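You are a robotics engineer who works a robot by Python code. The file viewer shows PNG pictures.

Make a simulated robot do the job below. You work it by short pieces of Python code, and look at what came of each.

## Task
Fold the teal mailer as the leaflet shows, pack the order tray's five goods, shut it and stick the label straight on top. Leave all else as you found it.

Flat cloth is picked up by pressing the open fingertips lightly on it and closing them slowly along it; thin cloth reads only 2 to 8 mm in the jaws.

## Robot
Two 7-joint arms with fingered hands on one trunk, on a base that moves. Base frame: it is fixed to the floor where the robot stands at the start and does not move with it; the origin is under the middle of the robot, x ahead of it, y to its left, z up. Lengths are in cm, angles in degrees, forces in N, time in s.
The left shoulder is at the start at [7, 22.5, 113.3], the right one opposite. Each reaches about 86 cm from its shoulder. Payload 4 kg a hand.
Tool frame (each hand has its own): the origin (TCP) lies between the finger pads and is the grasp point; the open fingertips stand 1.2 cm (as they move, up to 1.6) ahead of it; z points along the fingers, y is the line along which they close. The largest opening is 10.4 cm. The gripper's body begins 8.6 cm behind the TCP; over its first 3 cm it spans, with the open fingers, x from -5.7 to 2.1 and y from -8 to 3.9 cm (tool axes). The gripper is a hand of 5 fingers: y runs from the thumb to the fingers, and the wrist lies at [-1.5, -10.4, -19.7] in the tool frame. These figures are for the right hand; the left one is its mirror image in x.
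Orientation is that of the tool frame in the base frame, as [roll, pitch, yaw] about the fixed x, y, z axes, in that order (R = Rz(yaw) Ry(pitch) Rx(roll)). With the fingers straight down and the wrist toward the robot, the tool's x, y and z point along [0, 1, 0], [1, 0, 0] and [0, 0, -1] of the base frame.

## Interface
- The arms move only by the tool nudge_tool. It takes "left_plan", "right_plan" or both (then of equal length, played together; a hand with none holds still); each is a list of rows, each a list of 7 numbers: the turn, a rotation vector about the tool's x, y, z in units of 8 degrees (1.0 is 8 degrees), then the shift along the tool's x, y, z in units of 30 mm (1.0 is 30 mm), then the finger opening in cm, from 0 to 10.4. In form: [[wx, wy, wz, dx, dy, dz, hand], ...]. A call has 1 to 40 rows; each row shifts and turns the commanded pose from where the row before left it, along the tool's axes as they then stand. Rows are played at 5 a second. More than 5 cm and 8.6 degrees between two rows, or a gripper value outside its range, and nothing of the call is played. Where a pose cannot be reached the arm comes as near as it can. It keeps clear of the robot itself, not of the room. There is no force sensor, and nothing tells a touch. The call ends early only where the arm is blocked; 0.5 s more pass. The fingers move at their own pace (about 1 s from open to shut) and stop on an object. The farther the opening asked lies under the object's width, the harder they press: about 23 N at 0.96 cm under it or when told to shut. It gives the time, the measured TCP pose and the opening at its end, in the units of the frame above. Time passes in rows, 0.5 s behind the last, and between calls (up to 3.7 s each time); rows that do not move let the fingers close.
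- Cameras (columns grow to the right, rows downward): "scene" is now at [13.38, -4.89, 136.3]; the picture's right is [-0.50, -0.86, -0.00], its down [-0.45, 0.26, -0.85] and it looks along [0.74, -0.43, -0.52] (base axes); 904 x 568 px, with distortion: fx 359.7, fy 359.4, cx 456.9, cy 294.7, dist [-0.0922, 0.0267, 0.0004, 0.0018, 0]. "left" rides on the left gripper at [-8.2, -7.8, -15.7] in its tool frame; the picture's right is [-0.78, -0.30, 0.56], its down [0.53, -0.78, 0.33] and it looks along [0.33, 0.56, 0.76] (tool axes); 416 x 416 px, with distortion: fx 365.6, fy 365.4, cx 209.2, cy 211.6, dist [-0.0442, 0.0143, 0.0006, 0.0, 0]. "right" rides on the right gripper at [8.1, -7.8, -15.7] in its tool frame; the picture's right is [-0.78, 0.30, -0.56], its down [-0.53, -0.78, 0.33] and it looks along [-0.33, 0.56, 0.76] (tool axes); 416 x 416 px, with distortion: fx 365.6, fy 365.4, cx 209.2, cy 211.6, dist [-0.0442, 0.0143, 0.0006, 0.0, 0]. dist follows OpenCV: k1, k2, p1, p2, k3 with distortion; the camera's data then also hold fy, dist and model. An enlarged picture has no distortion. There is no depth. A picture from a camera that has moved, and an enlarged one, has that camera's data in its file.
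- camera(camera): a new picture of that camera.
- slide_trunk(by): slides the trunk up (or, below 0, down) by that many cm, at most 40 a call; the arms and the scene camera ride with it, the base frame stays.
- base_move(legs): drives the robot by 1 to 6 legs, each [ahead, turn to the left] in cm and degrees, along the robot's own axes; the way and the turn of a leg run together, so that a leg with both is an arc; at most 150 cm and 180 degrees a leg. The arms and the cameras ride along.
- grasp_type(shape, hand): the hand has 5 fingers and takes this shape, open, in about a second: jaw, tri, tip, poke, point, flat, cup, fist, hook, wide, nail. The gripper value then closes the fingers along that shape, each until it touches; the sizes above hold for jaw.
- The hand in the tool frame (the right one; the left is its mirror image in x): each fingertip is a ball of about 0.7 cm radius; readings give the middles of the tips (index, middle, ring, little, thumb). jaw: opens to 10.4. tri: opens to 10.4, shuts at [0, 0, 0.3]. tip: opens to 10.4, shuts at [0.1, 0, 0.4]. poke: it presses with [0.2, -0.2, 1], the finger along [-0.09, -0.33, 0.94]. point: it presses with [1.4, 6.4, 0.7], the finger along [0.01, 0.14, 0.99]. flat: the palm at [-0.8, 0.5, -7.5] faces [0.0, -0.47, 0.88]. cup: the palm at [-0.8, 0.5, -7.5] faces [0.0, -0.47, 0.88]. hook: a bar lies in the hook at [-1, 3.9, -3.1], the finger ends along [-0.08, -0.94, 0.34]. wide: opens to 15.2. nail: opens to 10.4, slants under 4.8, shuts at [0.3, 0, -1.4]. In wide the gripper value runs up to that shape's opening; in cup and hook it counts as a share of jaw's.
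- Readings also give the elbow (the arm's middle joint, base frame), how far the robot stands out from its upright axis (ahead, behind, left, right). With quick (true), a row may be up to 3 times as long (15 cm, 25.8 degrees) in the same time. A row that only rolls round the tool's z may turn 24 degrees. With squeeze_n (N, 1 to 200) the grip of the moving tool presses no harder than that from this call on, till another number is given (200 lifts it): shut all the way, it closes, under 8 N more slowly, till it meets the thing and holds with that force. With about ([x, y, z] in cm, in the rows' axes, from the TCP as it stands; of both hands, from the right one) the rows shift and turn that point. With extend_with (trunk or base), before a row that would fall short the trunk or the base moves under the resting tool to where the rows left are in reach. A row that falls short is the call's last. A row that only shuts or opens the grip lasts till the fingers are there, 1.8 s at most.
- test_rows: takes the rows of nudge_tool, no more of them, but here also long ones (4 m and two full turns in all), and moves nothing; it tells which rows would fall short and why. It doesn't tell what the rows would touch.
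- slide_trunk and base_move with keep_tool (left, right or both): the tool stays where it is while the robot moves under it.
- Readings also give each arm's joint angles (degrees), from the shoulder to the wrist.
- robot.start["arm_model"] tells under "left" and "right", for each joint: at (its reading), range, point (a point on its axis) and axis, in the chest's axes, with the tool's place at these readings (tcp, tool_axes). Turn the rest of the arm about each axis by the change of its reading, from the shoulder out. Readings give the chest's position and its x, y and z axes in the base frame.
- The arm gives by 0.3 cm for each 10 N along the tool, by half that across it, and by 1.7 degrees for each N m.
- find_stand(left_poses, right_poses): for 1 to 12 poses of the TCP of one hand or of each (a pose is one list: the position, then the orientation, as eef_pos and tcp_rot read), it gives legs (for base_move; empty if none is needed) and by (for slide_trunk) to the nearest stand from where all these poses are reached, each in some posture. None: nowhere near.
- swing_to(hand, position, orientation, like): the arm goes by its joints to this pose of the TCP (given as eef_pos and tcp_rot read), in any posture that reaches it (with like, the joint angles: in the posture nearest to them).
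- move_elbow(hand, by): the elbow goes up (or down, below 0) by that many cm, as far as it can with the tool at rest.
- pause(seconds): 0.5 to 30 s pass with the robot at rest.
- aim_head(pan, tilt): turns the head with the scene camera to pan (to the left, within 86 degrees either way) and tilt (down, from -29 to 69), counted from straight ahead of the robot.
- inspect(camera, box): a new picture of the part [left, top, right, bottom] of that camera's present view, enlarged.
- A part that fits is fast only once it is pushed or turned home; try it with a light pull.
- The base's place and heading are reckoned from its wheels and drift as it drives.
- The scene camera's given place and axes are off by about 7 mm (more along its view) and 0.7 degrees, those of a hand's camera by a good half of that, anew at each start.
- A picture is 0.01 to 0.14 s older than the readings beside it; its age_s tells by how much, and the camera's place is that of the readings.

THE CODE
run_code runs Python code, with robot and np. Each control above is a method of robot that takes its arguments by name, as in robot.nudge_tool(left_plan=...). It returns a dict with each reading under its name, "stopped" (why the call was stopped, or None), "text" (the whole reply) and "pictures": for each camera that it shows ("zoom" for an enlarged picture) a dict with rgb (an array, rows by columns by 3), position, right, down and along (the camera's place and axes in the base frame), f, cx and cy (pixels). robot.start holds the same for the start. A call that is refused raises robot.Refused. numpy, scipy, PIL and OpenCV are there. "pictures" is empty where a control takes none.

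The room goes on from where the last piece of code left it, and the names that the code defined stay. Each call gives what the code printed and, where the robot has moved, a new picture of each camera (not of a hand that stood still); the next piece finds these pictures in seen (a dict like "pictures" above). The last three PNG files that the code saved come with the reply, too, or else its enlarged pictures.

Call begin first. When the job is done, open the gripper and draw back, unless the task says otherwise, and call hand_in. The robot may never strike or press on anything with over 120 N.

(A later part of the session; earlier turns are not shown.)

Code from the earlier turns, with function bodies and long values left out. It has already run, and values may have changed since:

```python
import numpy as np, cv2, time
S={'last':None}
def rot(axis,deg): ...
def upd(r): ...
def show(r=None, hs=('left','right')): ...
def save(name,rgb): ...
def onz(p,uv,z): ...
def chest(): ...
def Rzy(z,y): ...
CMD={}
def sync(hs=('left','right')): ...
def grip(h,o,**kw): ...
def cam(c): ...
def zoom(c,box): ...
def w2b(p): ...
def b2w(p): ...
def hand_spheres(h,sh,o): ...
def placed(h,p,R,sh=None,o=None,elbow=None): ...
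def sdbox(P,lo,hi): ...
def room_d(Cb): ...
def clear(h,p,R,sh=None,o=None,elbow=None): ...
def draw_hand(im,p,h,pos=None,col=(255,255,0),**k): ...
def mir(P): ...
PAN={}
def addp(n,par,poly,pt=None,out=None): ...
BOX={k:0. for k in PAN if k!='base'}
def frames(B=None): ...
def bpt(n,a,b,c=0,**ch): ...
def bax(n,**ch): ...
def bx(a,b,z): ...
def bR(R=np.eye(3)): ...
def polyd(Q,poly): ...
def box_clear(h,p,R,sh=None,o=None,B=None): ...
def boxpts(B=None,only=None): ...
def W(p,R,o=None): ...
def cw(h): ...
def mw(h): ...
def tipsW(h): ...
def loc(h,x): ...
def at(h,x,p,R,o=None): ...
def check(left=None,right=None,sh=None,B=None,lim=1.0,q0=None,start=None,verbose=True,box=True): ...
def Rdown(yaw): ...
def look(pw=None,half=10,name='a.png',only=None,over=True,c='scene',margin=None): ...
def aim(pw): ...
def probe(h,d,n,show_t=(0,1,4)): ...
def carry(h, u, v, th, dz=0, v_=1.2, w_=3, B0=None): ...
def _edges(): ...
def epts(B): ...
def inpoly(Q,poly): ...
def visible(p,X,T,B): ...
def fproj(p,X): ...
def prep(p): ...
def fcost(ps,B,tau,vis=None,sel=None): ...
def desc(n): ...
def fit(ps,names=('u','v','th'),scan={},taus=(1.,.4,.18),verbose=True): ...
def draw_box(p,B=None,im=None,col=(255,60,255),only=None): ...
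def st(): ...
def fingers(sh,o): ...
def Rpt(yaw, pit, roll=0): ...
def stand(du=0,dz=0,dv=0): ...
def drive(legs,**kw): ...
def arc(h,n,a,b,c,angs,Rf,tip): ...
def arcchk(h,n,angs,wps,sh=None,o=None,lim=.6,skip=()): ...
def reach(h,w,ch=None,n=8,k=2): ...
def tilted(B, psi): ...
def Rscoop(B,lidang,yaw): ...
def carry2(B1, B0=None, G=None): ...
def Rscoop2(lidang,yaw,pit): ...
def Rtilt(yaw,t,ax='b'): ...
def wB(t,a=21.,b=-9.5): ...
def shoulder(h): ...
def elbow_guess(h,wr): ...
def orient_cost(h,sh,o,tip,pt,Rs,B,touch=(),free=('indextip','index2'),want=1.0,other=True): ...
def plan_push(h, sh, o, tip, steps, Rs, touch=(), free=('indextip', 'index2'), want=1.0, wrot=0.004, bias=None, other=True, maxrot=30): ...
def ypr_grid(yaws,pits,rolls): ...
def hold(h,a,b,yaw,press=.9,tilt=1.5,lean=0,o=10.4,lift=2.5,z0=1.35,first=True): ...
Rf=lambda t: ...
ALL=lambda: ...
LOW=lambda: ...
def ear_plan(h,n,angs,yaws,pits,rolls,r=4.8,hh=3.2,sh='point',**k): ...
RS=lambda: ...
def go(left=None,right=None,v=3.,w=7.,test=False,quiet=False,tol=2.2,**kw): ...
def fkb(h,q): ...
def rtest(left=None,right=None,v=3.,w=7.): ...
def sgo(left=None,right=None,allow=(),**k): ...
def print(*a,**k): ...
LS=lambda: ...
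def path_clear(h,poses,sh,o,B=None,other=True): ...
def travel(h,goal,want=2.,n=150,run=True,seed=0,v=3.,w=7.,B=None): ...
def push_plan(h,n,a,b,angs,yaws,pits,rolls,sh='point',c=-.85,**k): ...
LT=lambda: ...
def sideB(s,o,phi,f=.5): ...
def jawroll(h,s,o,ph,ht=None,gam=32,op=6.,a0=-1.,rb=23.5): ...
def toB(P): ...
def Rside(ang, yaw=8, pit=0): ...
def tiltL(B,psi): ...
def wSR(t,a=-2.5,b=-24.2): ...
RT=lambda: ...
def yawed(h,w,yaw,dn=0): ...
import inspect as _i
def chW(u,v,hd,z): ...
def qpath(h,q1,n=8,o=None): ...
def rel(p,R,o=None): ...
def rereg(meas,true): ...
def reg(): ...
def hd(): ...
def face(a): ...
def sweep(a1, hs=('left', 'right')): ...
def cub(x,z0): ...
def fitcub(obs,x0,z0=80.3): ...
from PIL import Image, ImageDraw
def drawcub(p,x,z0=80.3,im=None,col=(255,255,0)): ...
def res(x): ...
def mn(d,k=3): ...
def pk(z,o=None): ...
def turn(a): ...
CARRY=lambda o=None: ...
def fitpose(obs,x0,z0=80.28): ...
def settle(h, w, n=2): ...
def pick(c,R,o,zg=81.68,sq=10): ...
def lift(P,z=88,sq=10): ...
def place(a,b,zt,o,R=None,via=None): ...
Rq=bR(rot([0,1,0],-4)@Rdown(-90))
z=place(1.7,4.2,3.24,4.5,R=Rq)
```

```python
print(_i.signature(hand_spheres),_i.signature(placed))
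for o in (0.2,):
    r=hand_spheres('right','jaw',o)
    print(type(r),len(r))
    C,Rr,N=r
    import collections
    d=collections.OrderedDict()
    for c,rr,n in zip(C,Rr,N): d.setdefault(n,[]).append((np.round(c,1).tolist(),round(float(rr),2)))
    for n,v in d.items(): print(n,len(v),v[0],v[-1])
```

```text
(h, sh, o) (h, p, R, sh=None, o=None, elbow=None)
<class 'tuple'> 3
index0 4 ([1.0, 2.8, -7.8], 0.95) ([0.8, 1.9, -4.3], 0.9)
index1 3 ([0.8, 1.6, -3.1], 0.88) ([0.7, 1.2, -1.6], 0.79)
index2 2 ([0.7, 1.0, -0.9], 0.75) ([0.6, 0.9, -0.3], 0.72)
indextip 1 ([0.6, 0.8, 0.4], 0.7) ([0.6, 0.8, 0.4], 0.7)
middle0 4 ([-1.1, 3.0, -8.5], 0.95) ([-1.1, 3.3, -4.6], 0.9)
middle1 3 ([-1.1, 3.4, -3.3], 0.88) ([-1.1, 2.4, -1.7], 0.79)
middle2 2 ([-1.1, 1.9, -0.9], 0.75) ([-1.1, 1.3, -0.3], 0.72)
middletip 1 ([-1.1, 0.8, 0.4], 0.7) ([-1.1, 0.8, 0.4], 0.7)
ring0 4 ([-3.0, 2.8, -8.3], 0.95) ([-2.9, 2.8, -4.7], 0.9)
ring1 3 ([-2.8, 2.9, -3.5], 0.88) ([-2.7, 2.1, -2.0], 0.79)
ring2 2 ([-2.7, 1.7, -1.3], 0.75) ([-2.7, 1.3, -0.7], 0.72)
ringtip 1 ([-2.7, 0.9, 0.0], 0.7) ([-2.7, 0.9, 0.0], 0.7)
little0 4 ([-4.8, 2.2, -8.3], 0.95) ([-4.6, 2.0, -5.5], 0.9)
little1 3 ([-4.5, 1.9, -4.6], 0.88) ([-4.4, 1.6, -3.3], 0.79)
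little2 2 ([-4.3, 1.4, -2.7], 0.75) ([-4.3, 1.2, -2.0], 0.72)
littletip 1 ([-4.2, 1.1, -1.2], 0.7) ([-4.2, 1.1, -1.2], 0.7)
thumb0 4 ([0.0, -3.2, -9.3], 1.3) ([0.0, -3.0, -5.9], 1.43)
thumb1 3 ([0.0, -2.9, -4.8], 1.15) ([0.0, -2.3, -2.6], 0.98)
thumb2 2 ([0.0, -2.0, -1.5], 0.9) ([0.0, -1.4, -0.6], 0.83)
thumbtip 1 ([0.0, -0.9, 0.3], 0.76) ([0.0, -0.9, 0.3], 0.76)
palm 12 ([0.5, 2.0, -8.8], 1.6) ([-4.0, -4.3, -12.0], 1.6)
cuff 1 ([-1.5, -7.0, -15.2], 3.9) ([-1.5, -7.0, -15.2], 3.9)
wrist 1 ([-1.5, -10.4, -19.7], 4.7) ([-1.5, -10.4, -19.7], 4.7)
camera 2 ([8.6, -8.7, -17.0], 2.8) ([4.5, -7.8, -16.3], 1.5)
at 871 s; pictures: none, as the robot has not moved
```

```python
def st8(**ch):
    B=dict(BOX); B.update(ch); return B
def PR(n,**ch): return frames(st8(**ch))[n][0]
def toppinch(h,b,depth=1.2,o=None,**ch):
    # tool z runs down the lid, fingers behind it
    Rl=PR('lid',**ch); R=Rzy(-Rl[:,0],-Rl[:,2]); return W(bpt('lid',27.11-depth,b,**ch),R,o)
def wingpush(h,n,th,yaw,pit=10,r=4.3,a=21.8,o=6.,c=-.9):
    s=1 if n=='wL' else -1
    P=bpt(n,a,s*(10.25+r),c,**{n:th})
    z=np.array([-np.sin(np.radians(yaw))*np.cos(np.radians(pit)),-s*np.cos(np.radians(yaw))*np.cos(np.radians(pit)),-np.sin(np.radians(pit))])
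    y=np.array([np.cos(np.radians(yaw)),-s*np.sin(np.radians(yaw)),0])
    return at(h,(-1.1,o/2+.7,.4),P,bR(Rzy(z,y)),o)
def clr(h,w,sh,o,skip=(),k=3,**ch):
    d=dict(box_clear(h,w[0],w[1],sh,o,st8(**ch))); d.update(clear(h,w[0],w[1],sh,o))
    return sorted([(round(v[0],1),n,v[1]) for n,v in d.items() if n not in skip])[:k]
for h,n in (('right','wR'),('left','wL')):
    for th,yaw in ((0,15),(0,0),(0,-15),(45,0),(90,-10),(90,-30),(125,-20),(125,-40)):
        w=wingpush(h,n,th,yaw); print(h,th,yaw,clr(h,w,'jaw',6.,**{n:th}))
for st_ in [(-28,65,-15,122),(-28,65,-25,122),(-30,65,-20,118)]:
    ch=chW(*st_); print(st_)
    print('  Lhold',reach('left',toppinch('left',-3),ch=ch,n=10,k=3)); print('  Rhold',reach('right',toppinch('right',3),ch=ch,n=10,k=3))
    for h,n in (('right','wR'),('left','wL')):
        for th,yaw in ((0,5),(125,-25)): print('  ',h,th,reach(h,wingpush(h,n,th,yaw),ch=ch,n=8,k=2))
```

```text
right 0 15 [(-0.1, 'wR', 'index2'), (3.3, 'lid', 'indextip'), (5.1, 'tuck', 'indextip')]
right 0 0 [(-0.5, 'wR', 'index1'), (3.3, 'lid', 'indextip'), (5.1, 'tuck', 'indextip')]
right 0 -15 [(-0.8, 'wR', 'index1'), (3.3, 'lid', 'indextip'), (5.1, 'tuck', 'indextip')]
right 45 0 [(-0.1, 'wR', 'indextip'), (3.4, 'lid', 'indextip'), (5.1, 'tuck', 'indextip')]
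right 90 -10 [(-0.1, 'wR', 'indextip'), (3.5, 'lid', 'middletip'), (5.0, 'tuck', 'indextip')]
right 90 -30 [(-0.1, 'wR', 'indextip'), (3.5, 'lid', 'indextip'), (5.0, 'oR', 'littletip')]
right 125 -20 [(-0.1, 'wR', 'indextip'), (3.0, 'lid', 'middle2'), (4.6, 'iR', 'littletip')]
right 125 -40 [(-0.1, 'wR', 'indextip'), (3.1, 'lid', 'indextip'), (4.6, 'iR', 'littletip')]
left 0 15 [(-1.6, 'leaflet', 'palm'), (-0.1, 'wL', 'index2'), (3.3, 'lid', 'indextip')]
left 0 0 [(-1.1, 'leaflet', 'palm'), (-0.5, 'wL', 'index1'), (3.3, 'lid', 'indextip')]
left 0 -15 [(-0.8, 'wL', 'index1'), (0.9, 'leaflet', 'little0'), (3.3, 'lid', 'indextip')]
left 45 0 [(-0.1, 'wL', 'indextip'), (1.6, 'leaflet', 'little0'), (3.4, 'lid', 'indextip')]
left 90 -10 [(-0.1, 'wL', 'indextip'), (3.6, 'lid', 'middletip'), (4.6, 'leaflet', 'little0')]
left 90 -30 [(-0.1, 'wL', 'indextip'), (3.5, 'lid', 'indextip'), (4.9, 'oL', 'littletip')]
left 125 -20 [(-0.1, 'wL', 'indextip'), (3.0, 'lid', 'middle2'), (4.6, 'iL', 'littletip')]
left 125 -40 [(-0.1, 'wL', 'indextip'), (3.1, 'lid', 'indextip'), (4.6, 'iL', 'littletip')]
(-28, 65, -15, 122)
  Lhold [(16, [120, -7, -127, 95, -96, 59, -67], [11, 72, 137]), (8, [69, 3, -72, 95, -146, 107, -96], [14, 77, 111])]
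  Rhold [(32, [103, 24, -109, 112, -120, 68, -92], [-1, 23, 128]), (17, [63, 22, -65, 112, -142, 98, -117], [-2, 24, 108]), (4, [27, -19, -21, 112, -16, -110, 5], [-9, 48, 95])]
   right 0 [(31, [56, 64, -87, 87, 5, 44, 141], [-22, 10, 113]), (11, [21, 1, 34, 87, 74, -104, 7], [-15, 36, 92])]
   right 125 [(19, [14, 67, -56, 125, 113, 20, 21], [-30, 12, 108]), (19, [-14, 46, -17, 125, -130, 10, -109], [-37, 20, 99])]
   left 0 [(26, [21, 63, -58, 118, 81, 8, 54], [-1, 111, 107]), (17, [-10, 14, 3, 118, -103, 50, -155], [-17, 93, 90])]
   left 125 [(13, [-23, 8, -29, 131, -27, -27, 106], [-25, 91, 91]), (13, [7, 36, -62, 131, 130, 54, -25], [-7, 101, 94])]
(-28, 65, -25, 122)
  Lhold [(21, [118, 8, -126, 105, -103, 67, -61], [16, 72, 136]), (5, [131, -5, -142, 105, 89, -48, 121], [9, 68, 142]), (4, [69, 16, -72, 105, -142, 111, -88], [18, 76, 111])]
  Rhold [(33, [104, 10, -110, 103, -116, 62, -96], [-4, 25, 129]), (21, [66, 10, -69, 103, -141, 94, -121], [-5, 25, 109]), (4, [32, -19, -32, 103, -7, -107, 13], [-10, 45, 97])]
   right 0 [(31, [69, 49, -101, 79, 9, 46, 141], [-22, 11, 113]), (13, [27, -4, 24, 79, 70, -102, 5], [-16, 36, 93])]
   right 125 [(25, [33, 57, -72, 119, 124, 15, 11], [-32, 13, 106]), (25, [-7, 16, -9, 119, -113, 41, -145], [-37, 35, 90])]
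   left 0 [(21, [-17, 63, -20, 123, -123, -6, -106], [-2, 110, 107]), (21, [10, 76, -55, 123, 86, 22, 52], [4, 110, 113])]
   left 125 [(9, [-3, 42, -55, 135, 123, 59, -19], [-3, 101, 96]), (9, [64, 40, -128, 135, 136, 101, 14], [17, 91, 109])]
(-30, 65, -20, 118)
  Lhold [(22, [122, 3, -125, 97, -95, 64, -72], [11, 74, 135]), (5, [74, 9, -70, 97, -140, 110, -95], [15, 76, 110])]
  Rhold [(38, [109, 15, -109, 103, -110, 63, -99], [-5, 24, 128]), (18, [70, 14, -66, 103, -137, 97, -121], [-4, 25, 108]), (4, [137, -6, -143, 103, -87, 27, -91], [-8, 38, 141])]
   right 0 [(25, [70, 57, -97, 84, 6, 43, 147], [-23, 10, 111]), (11, [29, -3, 29, 84, 69, -104, 11], [-14, 36, 90])]
   right 125 [(20, [36, 63, -69, 124, 138, 18, 3], [-31, 11, 105]), (20, [2, 43, -25, 124, -135, 19, -101], [-36, 20, 94])]
   left 0 [(21, [3, 65, -32, 123, -141, 0, -81], [-3, 111, 103]), (21, [-10, 24, 5, 123, -102, 45, -144], [-14, 97, 88])]
   left 125 [(7, [77, 37, -130, 137, -34, -97, -164], [15, 92, 111]), (7, [-17, 15, -29, 137, -29, -39, 115], [-20, 94, 87])]
at 871 s; pictures: none, as the robot has not moved
```

```python
sgo(left=rel([54,20,118],Rpt(-20,55)),right=rel([54,-14,117],Rpt(15,50))); show()
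upd(robot.move_elbow(hand='right',by=-10)); sync(); show(hs=('right',)); print(S['last']['stands out'])
```

```text
chk left n 10 ikerr 0.0 margin 12 {}
 chk right n 10 ikerr 0.0 margin 6 {}
  left at [ 99.52 -26.65 118.03] err [-0.04 -0.14  0.03] rot [-0.04  0.22 -0.  ] op 4.43
  right at [ 81.37 -55.39 117.04] err [ 0.03 -0.17  0.04] rot [-0.16  0.16 -0.4 ] op 4.04
t 872.7 stopped: None base [43.23, -14.25, -32.4] chest [43.26, -14.47, 125.05]
  left [99.52, -26.65, 118.03] [145.1, 0.2, 37.6] open 4.43 jaw q [36.4, 50.8, -17.1, 132.4, 42.1, -66.9, 31.5] elb [86.71, 14.45, 108.87]
  right [81.37, -55.39, 117.04] [140.1, 0.2, 72.2] open 4.04 jaw q [67.4, 57.8, -63.8, 136.5, 17.7, -65.8, 68.6] elb [37.74, -69.53, 118.74]
t 873.9 stopped: None base [43.23, -14.25, -32.4] chest [43.41, -14.36, 125.2]
  right [81.39, -55.38, 117.01] [140.2, 0.1, 72.5] open 4.04 jaw q [43.0, 45.0, -35.1, 136.4, 18.8, -71.8, 47.4] elb [40.13, -65.72, 108.63]
[58.7, 27.0, 55.7, 52.7]
at 874 s; pictures: scene, right, left
```

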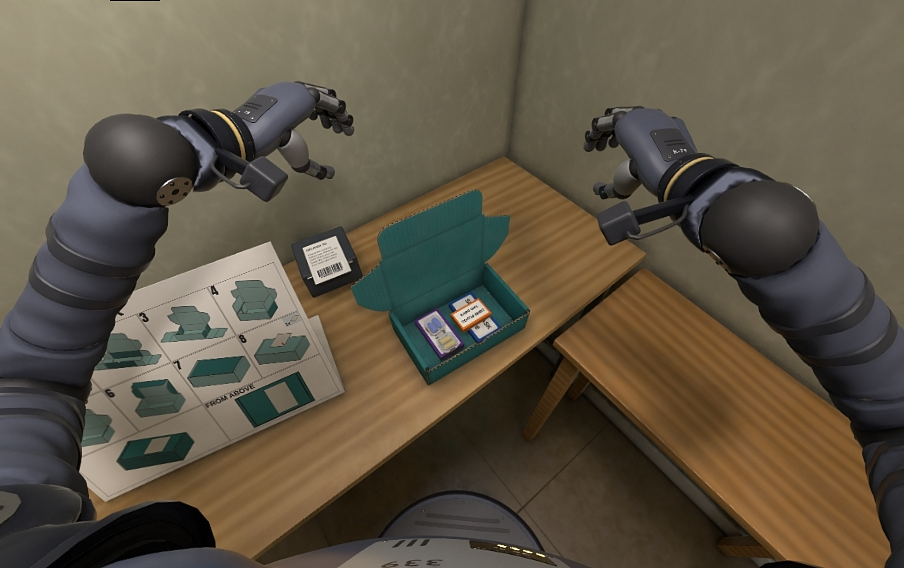

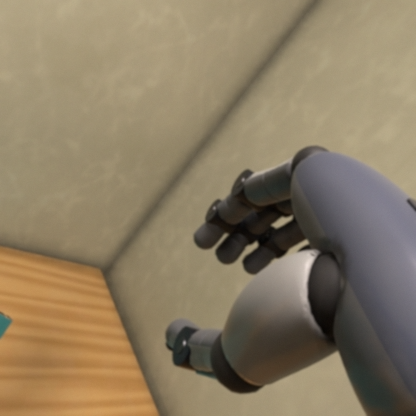

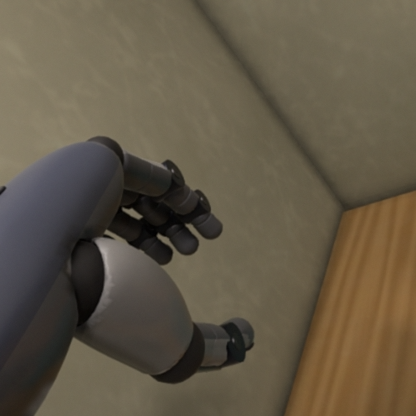

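```python
turn(35); drive([[-14,0]]); turn(-35)
c=b2w(chest()[0]); d=(c[1]-65.0)/np.sin(np.radians(-hd())); print(d); drive([[d,0]]); turn(-18)
aim(bx(0,0,8)); z=reg(); show()
```

```text
{('left', 'leaflet'): 6.3, ('right', 'leaflet'): 5.8, ('right', 'box'): 7.9}
robot [-26.83  79.61 125.2 ] heading 37.00988973011278 None 
robot [-38.16  71.12 125.1 ] heading 37.00988973011278 None 
{}
robot [-38.02  71.31 125.2 ] heading -36.89011026988722 None 
10.506403142653467
robot [-29.12  64.64 125.16] heading -37.09011026988722 None 
{('left', 'leaflet'): 6.8}
robot [-29.39  64.89 125.14] heading -17.89011026988722 None 
fit {'u': 12.64, 'v': 48.43, 'th': -4.57} score 166
 rereg da 0.89 shift at mark [0.49 0.1 ]
t 894.5 stopped: None base [43.55, -29.75, -7.9] chest [43.54, -29.35, 125.06]
  left [99.49, -16.95, 118.07] [145.1, 0.1, 62.4] open 4.43 jaw q [36.2, 50.7, -17.2, 132.4, 41.8, -66.8, 31.5] elb [70.63, 15.05, 109.02]
  right [95.06, -50.6, 117.05] [140.1, 0.2, 97.3] open 4.04 jaw q [43.2, 45.0, -35.2, 136.6, 18.8, -72.1, 47.5] elb [62.0, -76.85, 108.6]
at 894 s; pictures: scene, right, left, a.png
```

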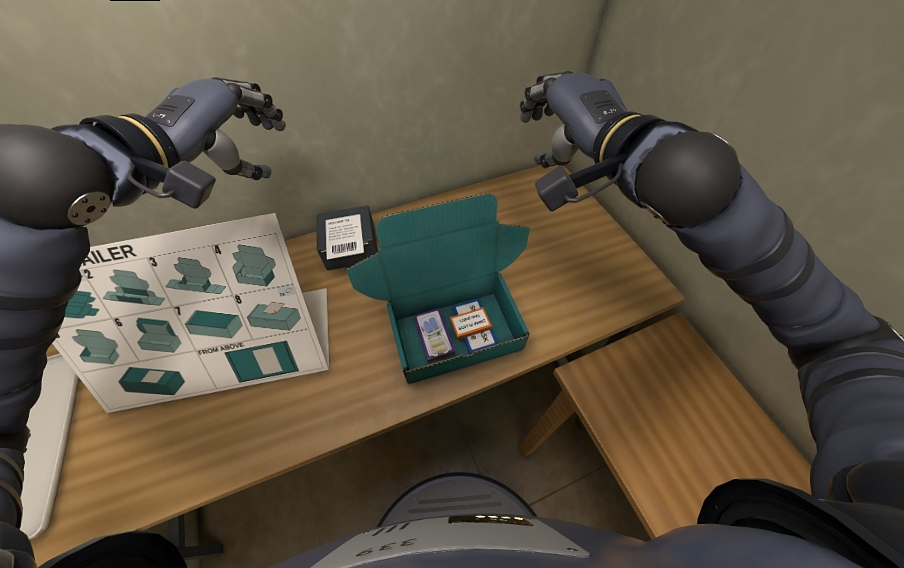

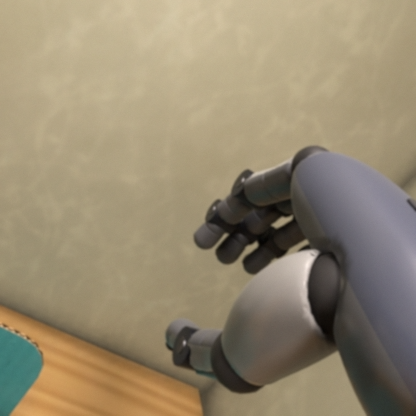

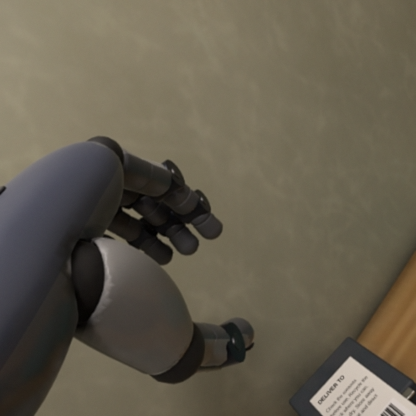

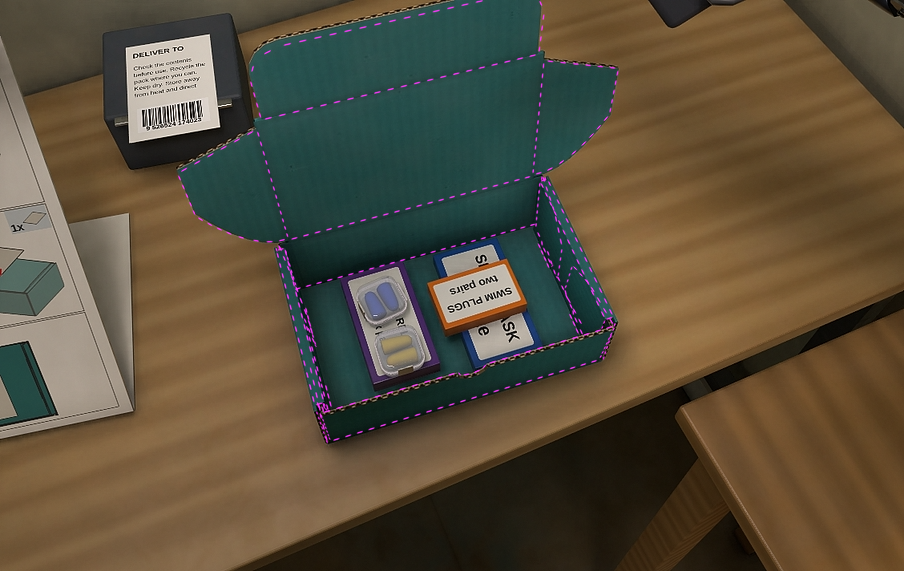

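```python
z=look(pw=ALL(),name='a.png',over=False,margin=14)
fit([z],('lid','tuck','wL','wR','B','F'))
save('a.png',np.array(draw_box(z)))
print(toB(bpt('lid',27.11,0)),toB(bpt('tuck',33.18,0)))
w0=wingpush('right','wR',-25,10,pit=18); print(b2w(w0[0]),clr('right',w0,'jaw',6.))
print(reach('right',w0,n=12,k=4))
wr=[W([16,24,110],Rpt(45,35),6.),w0]
check(right=wr,lim=3); rtest(right=wr)
```

```text
fit {'lid': -0.38, 'tuck': 1.78, 'wL': 1.55, 'wR': 5.77, 'B': 85.69, 'F': 87.05} score 185
[ 8.51  0.   20.1 ] [ 8.82 -0.   26.13]
[17.78 33.34 95.79] [(1.8, 'wR', 'index2'), (3.0, 'lid', 'indextip'), (4.9, 'tuck', 'indextip')]
[(35, [35, 41, -40, 72, 129, -59, -10], [-22, 17, 105]), (31, [68, 50, -101, 72, 2, 48, 141], [-18, 12, 116]), (15, [29, 4, 22, 72, 69, -100, -3], [-14, 34, 97]), (7, [81, 46, -124, 72, -157, -51, -52], [-15, 13, 120])]
 chk right n 17 ikerr 0.0 margin 7 {'wR': (1.6, 'index2', 15)}
at 894 s; pictures: scene, a.png
```

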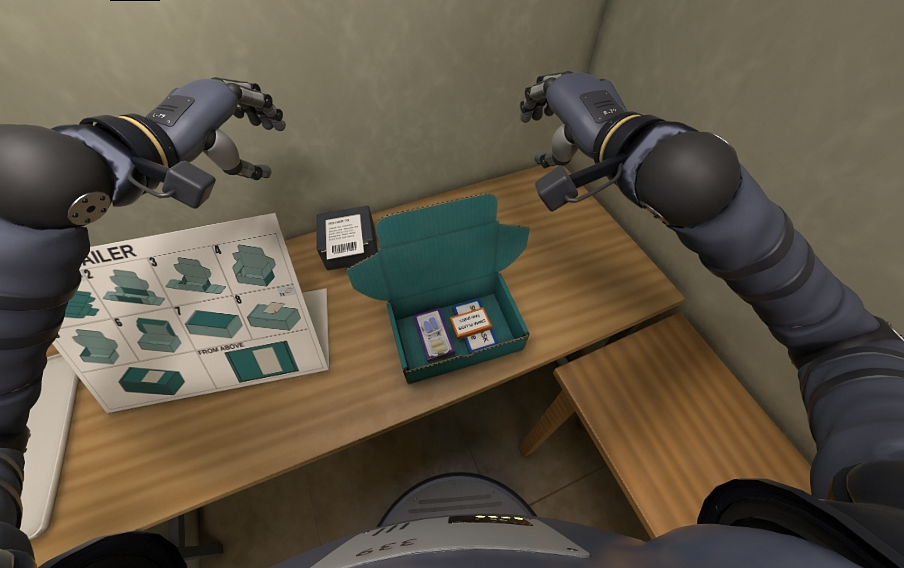

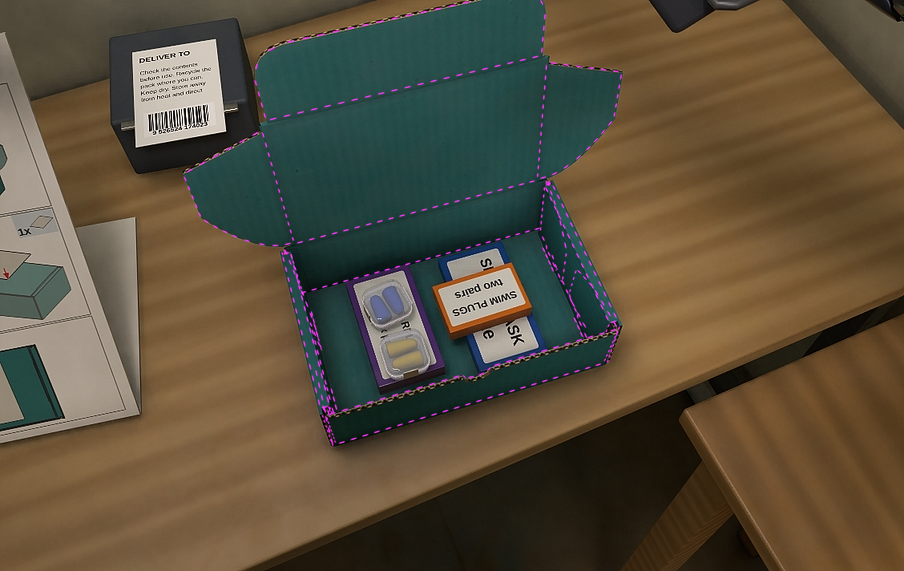

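```python
def back(w,d,o=None): return (w[0]-w[1][:,2]*d,w[1],o if o is not None else w[2])
sgo(right=[W([16,24,110],Rpt(45,35),6.),back(w0,6)]); show(hs=('right',))
wl=toppinch('left',-3.2,o=4.0)
wp=[W([22,58,115],Rpt(-10,70),4.),back(wl,11),back(wl,0)]
check(left=wp,lim=3); rtest(left=wp); print(reach('left',wl,n=12,k=3))
```

```text
chk right n 17 ikerr 0.0 margin 6 {}
  right at [ 97.56 -57.39  97.66] err [ 0.01 -0.03  0.02] rot [ 0.19  0.05 -0.12] op 5.97
t 899.7 stopped: None base [43.55, -29.75, -7.9] chest [43.58, -29.36, 125.08]
  right [97.56, -57.39, 97.66] [180.0, -72.2, 105.3] open 5.97 jaw q [36.6, 38.1, -28.5, 62.2, 122.0, -72.1, -8.8] elb [61.86, -74.3, 104.97]
 chk left n 20 ikerr 0.0 margin 2 {'lid': (1.7, 'index1', 19), 'tuck': (0.8, 'palm', 19)}
[(19, [114, -2, -128, 93, -101, 60, -68], [12, 72, 137]), (11, [66, 7, -72, 93, -148, 104, -97], [14, 77, 112]), (9, [63, 6, -68, 93, 29, -106, 80], [13, 76, 111])]
at 900 s; pictures: scene, right
```

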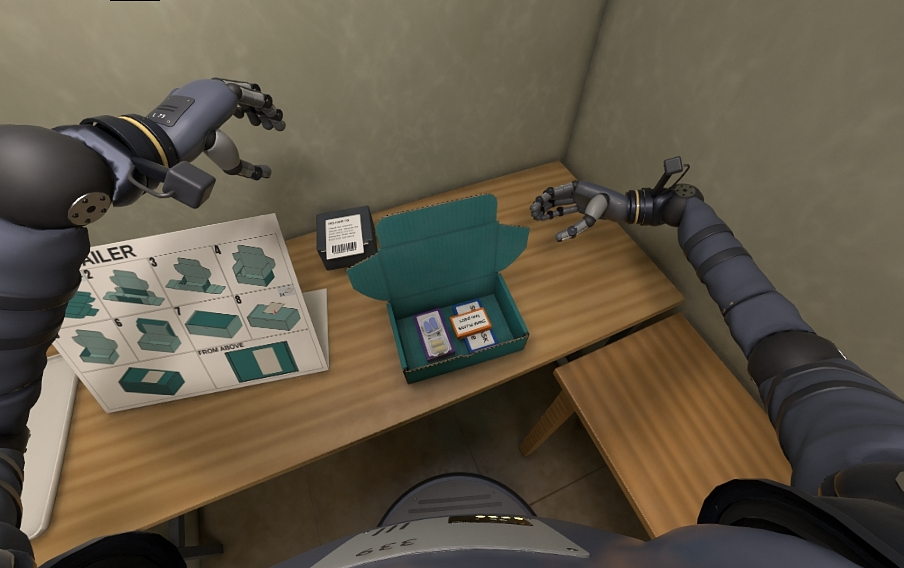

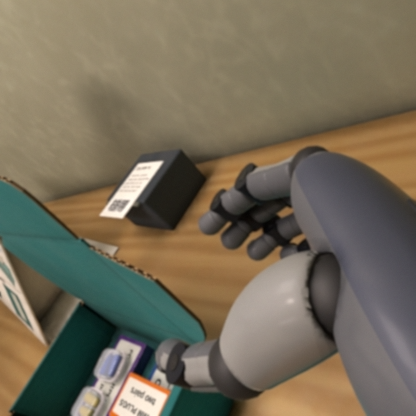

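```python
PRINT_R=cam('right'); PRINT_RZ=zoom('right',[80,130,220,250])
z=look(pw=ALL(),name='a.png',over=False,margin=14); pr=cam('right')
fit([z,pr],('lid','tuck','wR','B','u','v','th'))
wl=toppinch('left',-3.2,o=4.0)
sgo(left=[W([22,58,115],Rpt(-10,70),4.),back(wl,11)]); sgo(left=back(wl,1.5),v=2); e=settle('left',wl); show()
save('a.png',np.array(draw_box(cam('right')).resize((832,832))) if hasattr(draw_box(pr),'resize') and not isinstance(draw_box(pr),np.ndarray) else np.array(Image.fromarray(draw_box(cam('right'))).resize((832,832))))
```

```text
fit {'lid': -0.27, 'tuck': 2.26, 'wR': 5.51, 'B': 85.42, 'u': 12.13, 'v': 48.35, 'th': -5.72} score 245
 chk left n 14 ikerr 0.0 margin 2 {}
  left at [ 97.37 -40.61 109.83] err [ 0.07 -0.11 -0.03] rot [-0.1  -0.05  0.04] op 3.96
 chk left n 5 ikerr 0.0 margin 15 {}
  left at [ 96.72 -40.84 100.25] err [ 0.22 -0.26 -0.15] rot [ 0.   -0.04 -0.06] op 3.96
t 905.9 stopped: None base [43.55, -29.75, -7.9] chest [43.43, -29.43, 125.07]
  left [96.51, -40.54, 98.83] [-175.2, 0.0, 95.1] open 3.96 jaw q [79.5, 9.7, -87.6, 92.7, 47.6, -93.8, 94.1] elb [86.32, -8.62, 119.15]
  right [97.51, -57.39, 97.65] [179.9, -71.9, 105.3] open 5.97 jaw q [37.0, 38.9, -29.9, 62.5, 123.2, -71.3, -9.1] elb [62.03, -74.72, 104.93]
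at 906 s; pictures: scene, left, a.png
```

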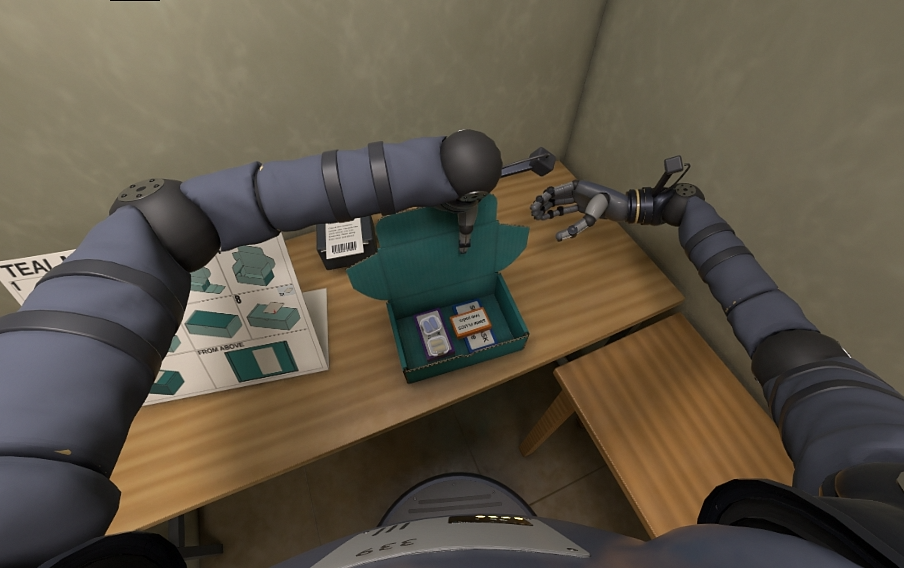

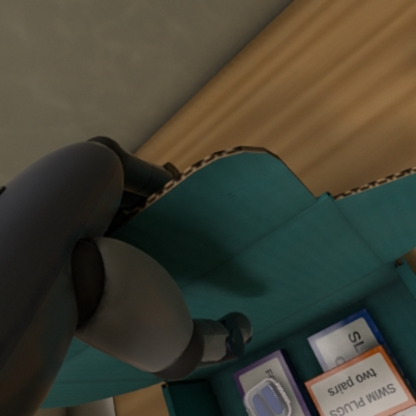

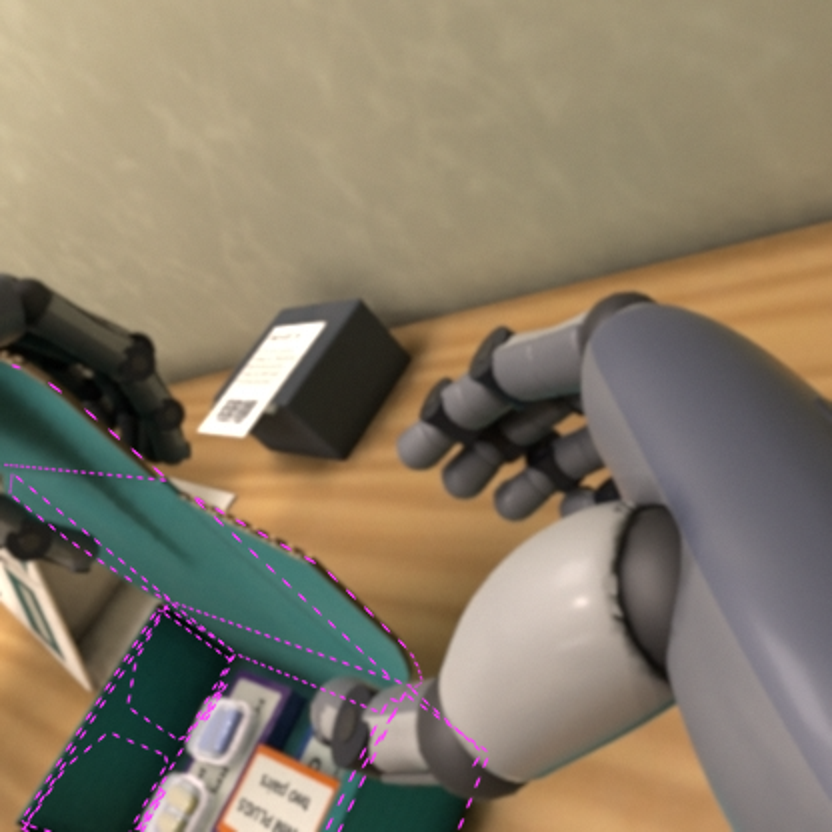

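```python
grip('left',0,squeeze_n=200)
p,R=cw('left'); go(left=W(p+R[:,2]*.35,R),v=.3); 
def wyaw(th): return np.interp(th,[0,45,90,125],[10,0,-12,-22])
def wpath(h,n,ths,**k): return [wingpush(h,n,t,wyaw(t),pit=15,**k) for t in ths]
wp=wpath('right','wR',[-20,-5,5,15,25,35,45])
sgo(right=wp[:1],v=2); sgo(right=wp[1:],v=.7,w=3); show()
z=look(pw=ALL(),name='a.png',over=False,margin=14); pr=cam('right'); fit([z,pr],('wR','u','v','th','lid'),scan={'wR':(10,70,3)}); save('a.png',np.array(draw_box(z)))
```

```text
left open 0.0 tips [[-0.55, 0.42, 0.41], [1.14, 0.42, 0.32], [2.8, 0.42, 0.08], [4.32, 0.41, -1.18], [-0.02, -0.98, 0.31]]
  left at [ 96.46 -40.38  98.97] err [ 0.15 -0.    0.43] rot [-0.19 -0.16  0.14] op 0.0
 chk right n 3 ikerr 0.0 margin 41 {}
  right at [ 95.58 -52.14  95.71] err [-0.15  0.03 -0.09] rot [-0.07 -0.13  0.05] op 6.02
 chk right n 6 ikerr 0.0 margin 40 {'wR': (-0.8, 'index1', 2)}
  right at [ 91.11 -52.02  96.2 ] err [ 0.13 -0.11  0.01] rot [-0.1   0.02 -0.36] op 6.04
t 913.2 stopped: None base [43.55, -29.75, -7.9] chest [43.52, -29.41, 125.13]
  left [96.22, -40.66, 98.69] [-174.9, 0.2, 94.6] open 0.0 jaw q [79.2, 9.9, -87.6, 93.1, 47.5, -93.5, 93.9] elb [85.91, -8.47, 119.21]
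  right [91.11, -52.02, 96.2] [-179.9, -74.9, 94.7] open 6.04 jaw q [14.2, 45.9, -24.8, 91.9, 123.3, -46.6, -1.3] elb [51.58, -76.6, 102.51]
fit {'wR': 44.6, 'u': 10.81, 'v': 48.22, 'th': -4.73, 'lid': -4.44} score 178
at 913 s; pictures: scene, right, left, a.png
```

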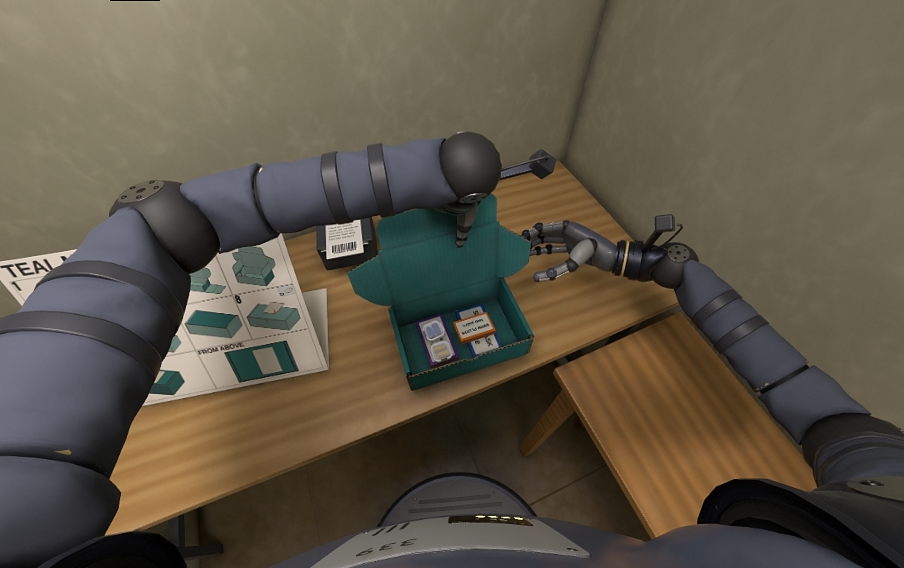

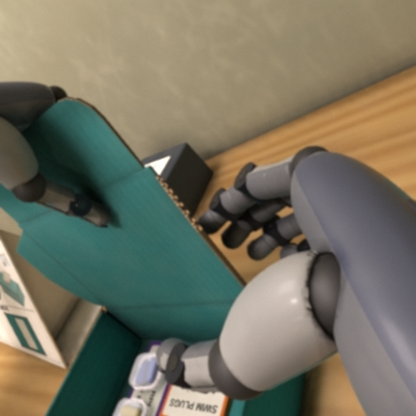

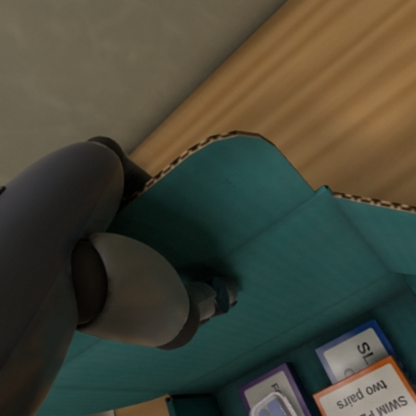

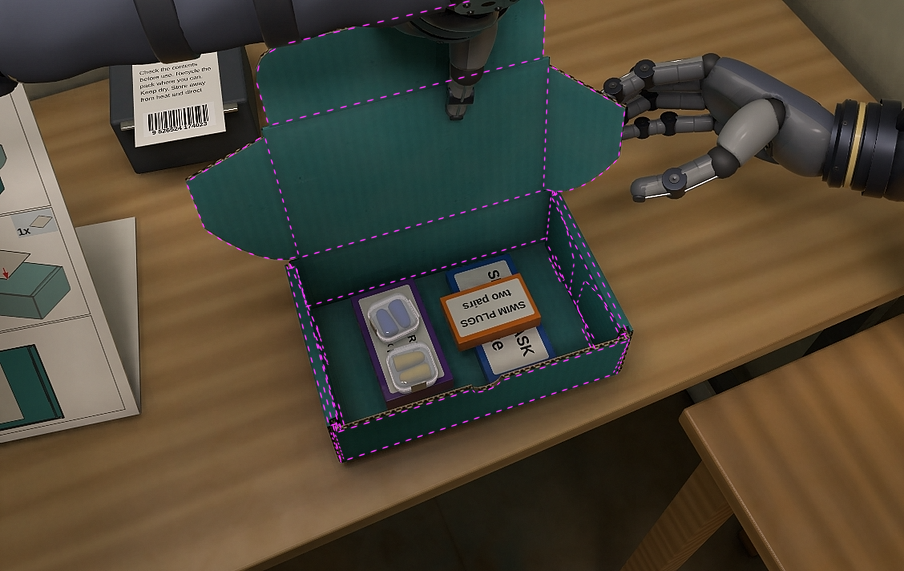

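```python
p,R=cw('left'); go(left=W(p+[0,0,-.15],R),v=.3)
sgo(right=wpath('right','wR',[52,60,70,80,90]),v=.7,w=3)
def refit(names,scan={},cams=('right',)):
    z=look(pw=ALL(),name='a.png',over=False,margin=14); fit([z]+[cam(c) for c in cams],names,scan=scan); save('a.png',np.array(draw_box(z))); return z
z=refit(('wR','u','v','th','lid'),{'wR':(60,110,3)}); show()
```

```text
left at [ 96.42 -40.63  98.62] err [ 0.11 -0.25  0.23] rot [-0.22  0.24 -0.46] op 0.0
 chk right n 5 ikerr 0.0 margin 35 {'wR': (-0.8, 'middle1', 4)}
  right at [ 88.47 -48.95  96.68] err [ 0.09 -0.07  0.1 ] rot [ 0.3  -0.06 -0.35] op 5.97
fit {'wR': 95.95, 'u': 10.92, 'v': 48.43, 'th': -4.91, 'lid': -5.28} score 182
t 916.3 stopped: None base [43.55, -29.75, -7.9] chest [43.5, -29.41, 125.13]
  left [96.39, -40.56, 98.69] [-175.0, 0.3, 94.7] open 0.0 jaw q [79.1, 10.1, -87.6, 93.1, 47.3, -93.3, 93.8] elb [85.96, -8.71, 118.97]
  right [88.47, -48.95, 96.68] [179.9, -75.3, 83.9] open 5.97 jaw q [3.4, 50.6, -25.7, 108.5, 115.8, -24.2, 8.3] elb [46.84, -77.93, 103.66]
at 916 s; pictures: scene, right, a.png
```

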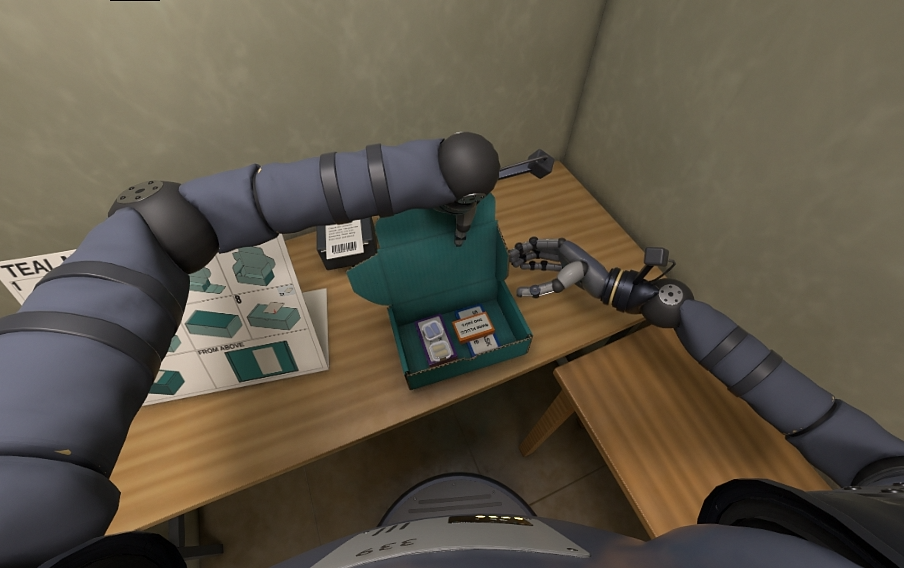

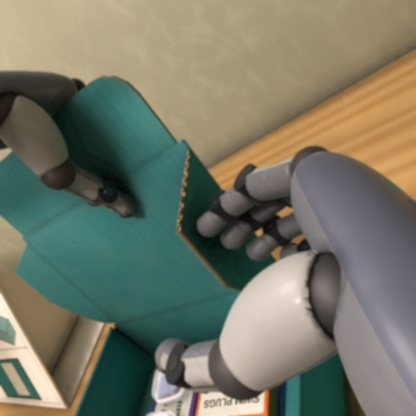

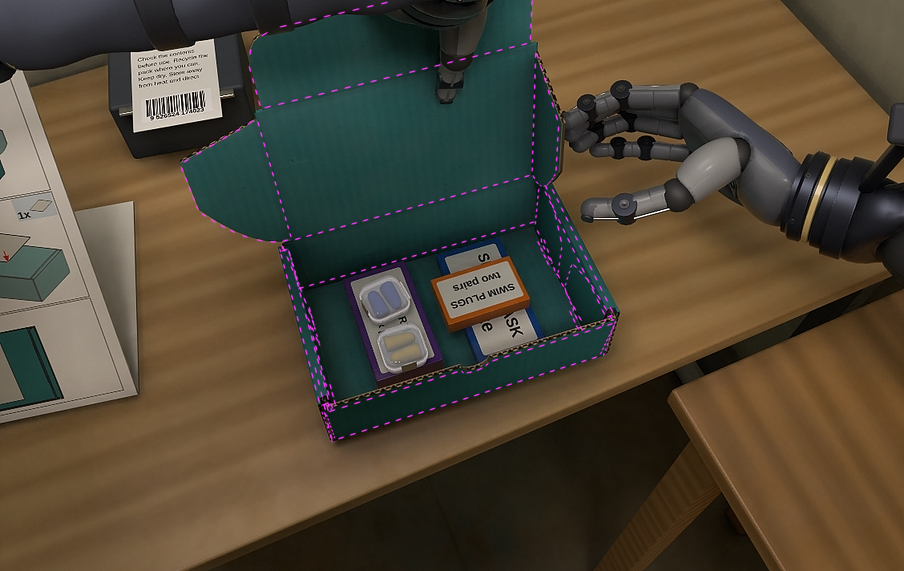

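```python
sgo(right=wpath('right','wR',[98,106,114]),v=.7,w=3)
z=refit(('wR','u','v','th','lid'),{'wR':(95,135,3)}); save('b.png',cam('right')['rgb'])
sgo(right=wpath('right','wR',[106,98,90,80,70,62]),v=1,w=4)
z=refit(('wR','u','v','th','lid'),{'wR':(60,120,3)})
```

```text
chk right n 3 ikerr 0.0 margin 29 {'wR': (-0.6, 'middletip', 1)}
  right at [ 88.48 -46.57  96.63] err [ 0.06 -0.15  0.  ] rot [ 0.1  -0.02 -0.21] op 6.05
fit {'wR': 118.88, 'u': 10.81, 'v': 48.26, 'th': -3.26, 'lid': -6.44} score 158
 chk right n 6 ikerr 0.0 margin 32 {'wR': (0.8, 'indextip', 0)}
  right at [ 90.15 -50.93  96.46] err [ 0.05  0.04 -0.05] rot [ 0.41 -0.16 -0.17] op 6.01
fit {'wR': 80.81, 'u': 9.98, 'v': 47.16, 'th': 2.46, 'lid': -8.38} score 155
at 920 s; pictures: scene, right, b.png, a.png
```

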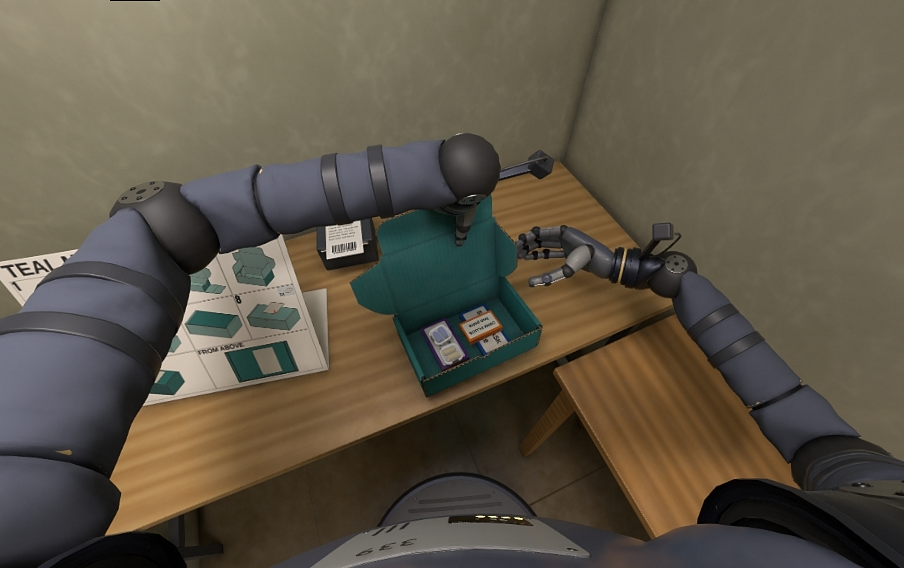

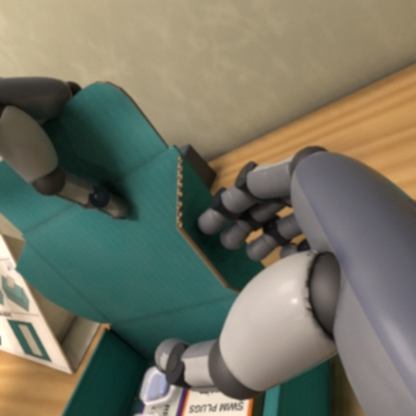

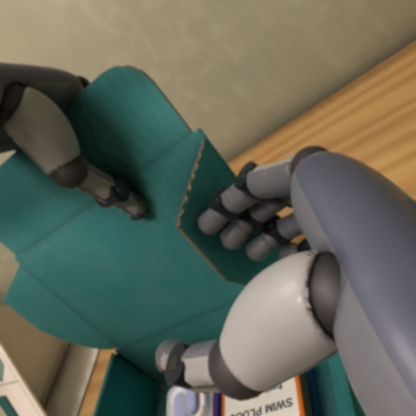

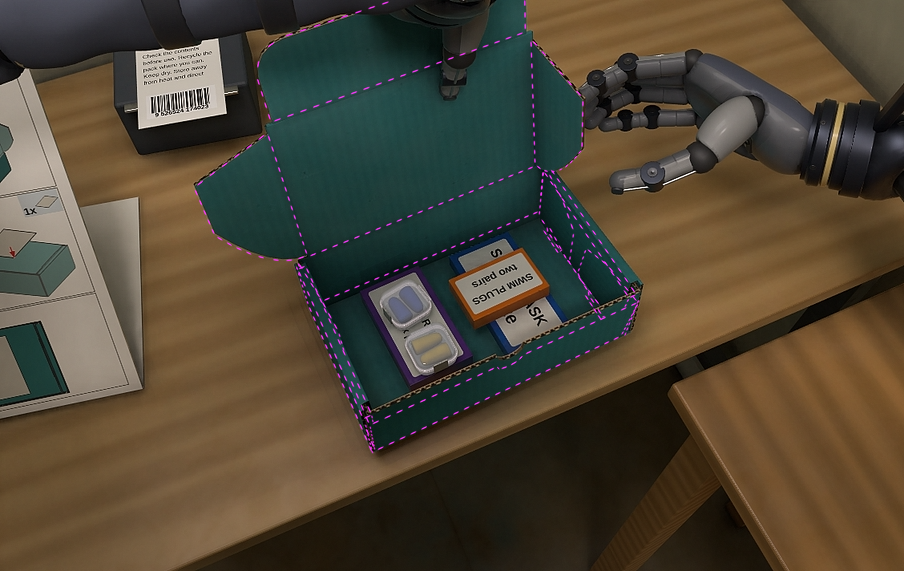

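```python
go(right=back(CMD['right']+(None,),2.5),v=1)
z=refit(('wR','u','v','th','lid','ry','rx','z','B'),{'ry':(-10,10,1)}); show()
print(toB(mw('left')[0]),toB(bpt('lid',25.9,-3.2)))
```

```text
right at [ 90.11 -53.33  97.2 ] err [-0.12  0.05  0.05] rot [ 0.4  -0.05 -0.08] op 6.01
fit {'wR': 81.91, 'u': 9.87, 'v': 47.05, 'th': 2.41, 'lid': -7.04, 'ry': 0.96, 'rx': -0.19, 'z': 0.17, 'B': 85.08} score 161
t 920.9 stopped: None base [43.55, -29.75, -7.9] chest [43.28, -29.34, 125.21]
  left [96.44, -40.5, 98.56] [-175.2, 0.2, 94.9] open 0.0 jaw q [79.0, 10.0, -87.8, 92.9, 47.1, -93.3, 94.1] elb [85.77, -8.54, 118.82]
  right [90.11, -53.33, 97.2] [179.7, -75.4, 93.3] open 6.01 jaw q [8.7, 44.2, -16.1, 94.9, 118.4, -49.0, 2.5] elb [49.93, -75.88, 101.62]
[10.33 -3.07 18.56] [10.31 -3.12 18.68]
at 921 s; pictures: scene, right, a.png
```

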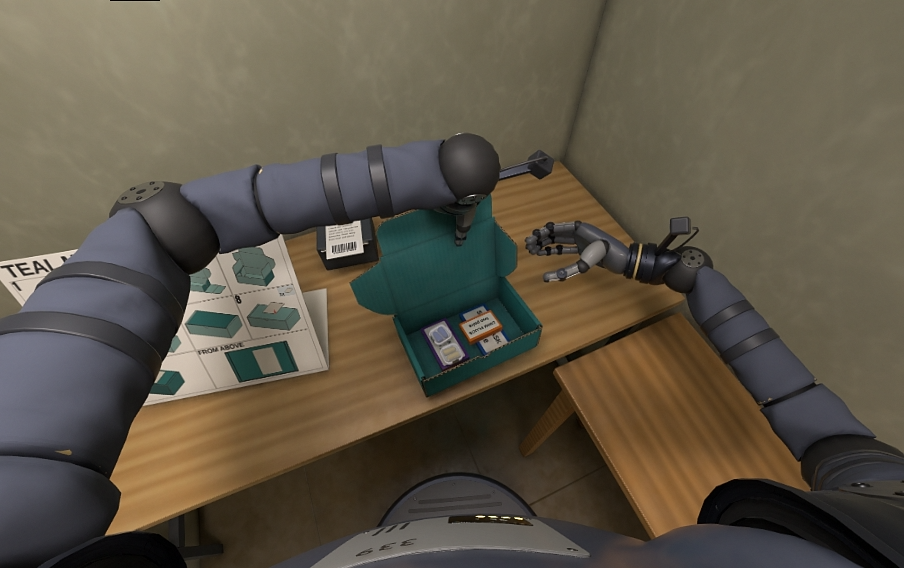

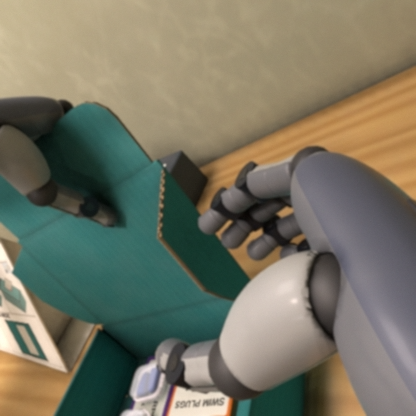

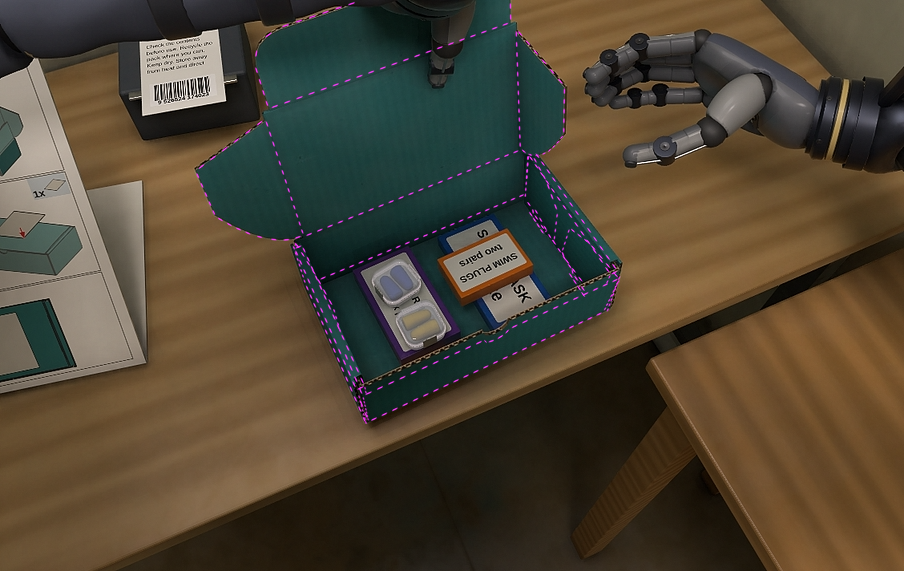

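```python
p,R=cw('left'); ax=bR()[:,0]
R1=Rzy([0,0,-1],rot([0,0,1],-3)@np.array([1.,0,0]))
go(left=[W(p-ax*1.2+[0,0,.3],R),W(p-ax*2.7+[0,0,.5],R1)],v=.4,w=2)
BOX.update(ry=0,rx=0,z=0,lid=3,B=85.5)
z=refit(('wR','u','v','th','lid','B','F'),{'u':(7,12,.3)}); show(hs=('left',)); print(toB(mw('left')[0]),toB(cw('left')[0]),toB(bpt('lid',25.9,-3.2)))
```

```text
left at [ 93.77 -41.06  98.92] err [ 0.08 -0.06  0.03] rot [ 0.11 -0.09 -0.28] op 0.0
fit {'wR': 80.85, 'u': 9.29, 'v': 46.36, 'th': 7.61, 'lid': 0.71, 'B': 86.17, 'F': 86.38} score 196
t 923.0 stopped: None base [43.55, -29.75, -7.9] chest [43.31, -29.35, 125.21]
  left [93.77, -41.06, 98.92] [179.9, -0.1, 97.6] open 0.0 jaw q [78.8, 7.6, -89.6, 98.2, 42.9, -99.8, 102.3] elb [85.83, -10.1, 118.79]
[ 7.97 -3.08 18.92] [ 7.91 -2.99 18.89] [ 8.03 -3.18 18.92]
at 923 s; pictures: scene, left, a.png
```

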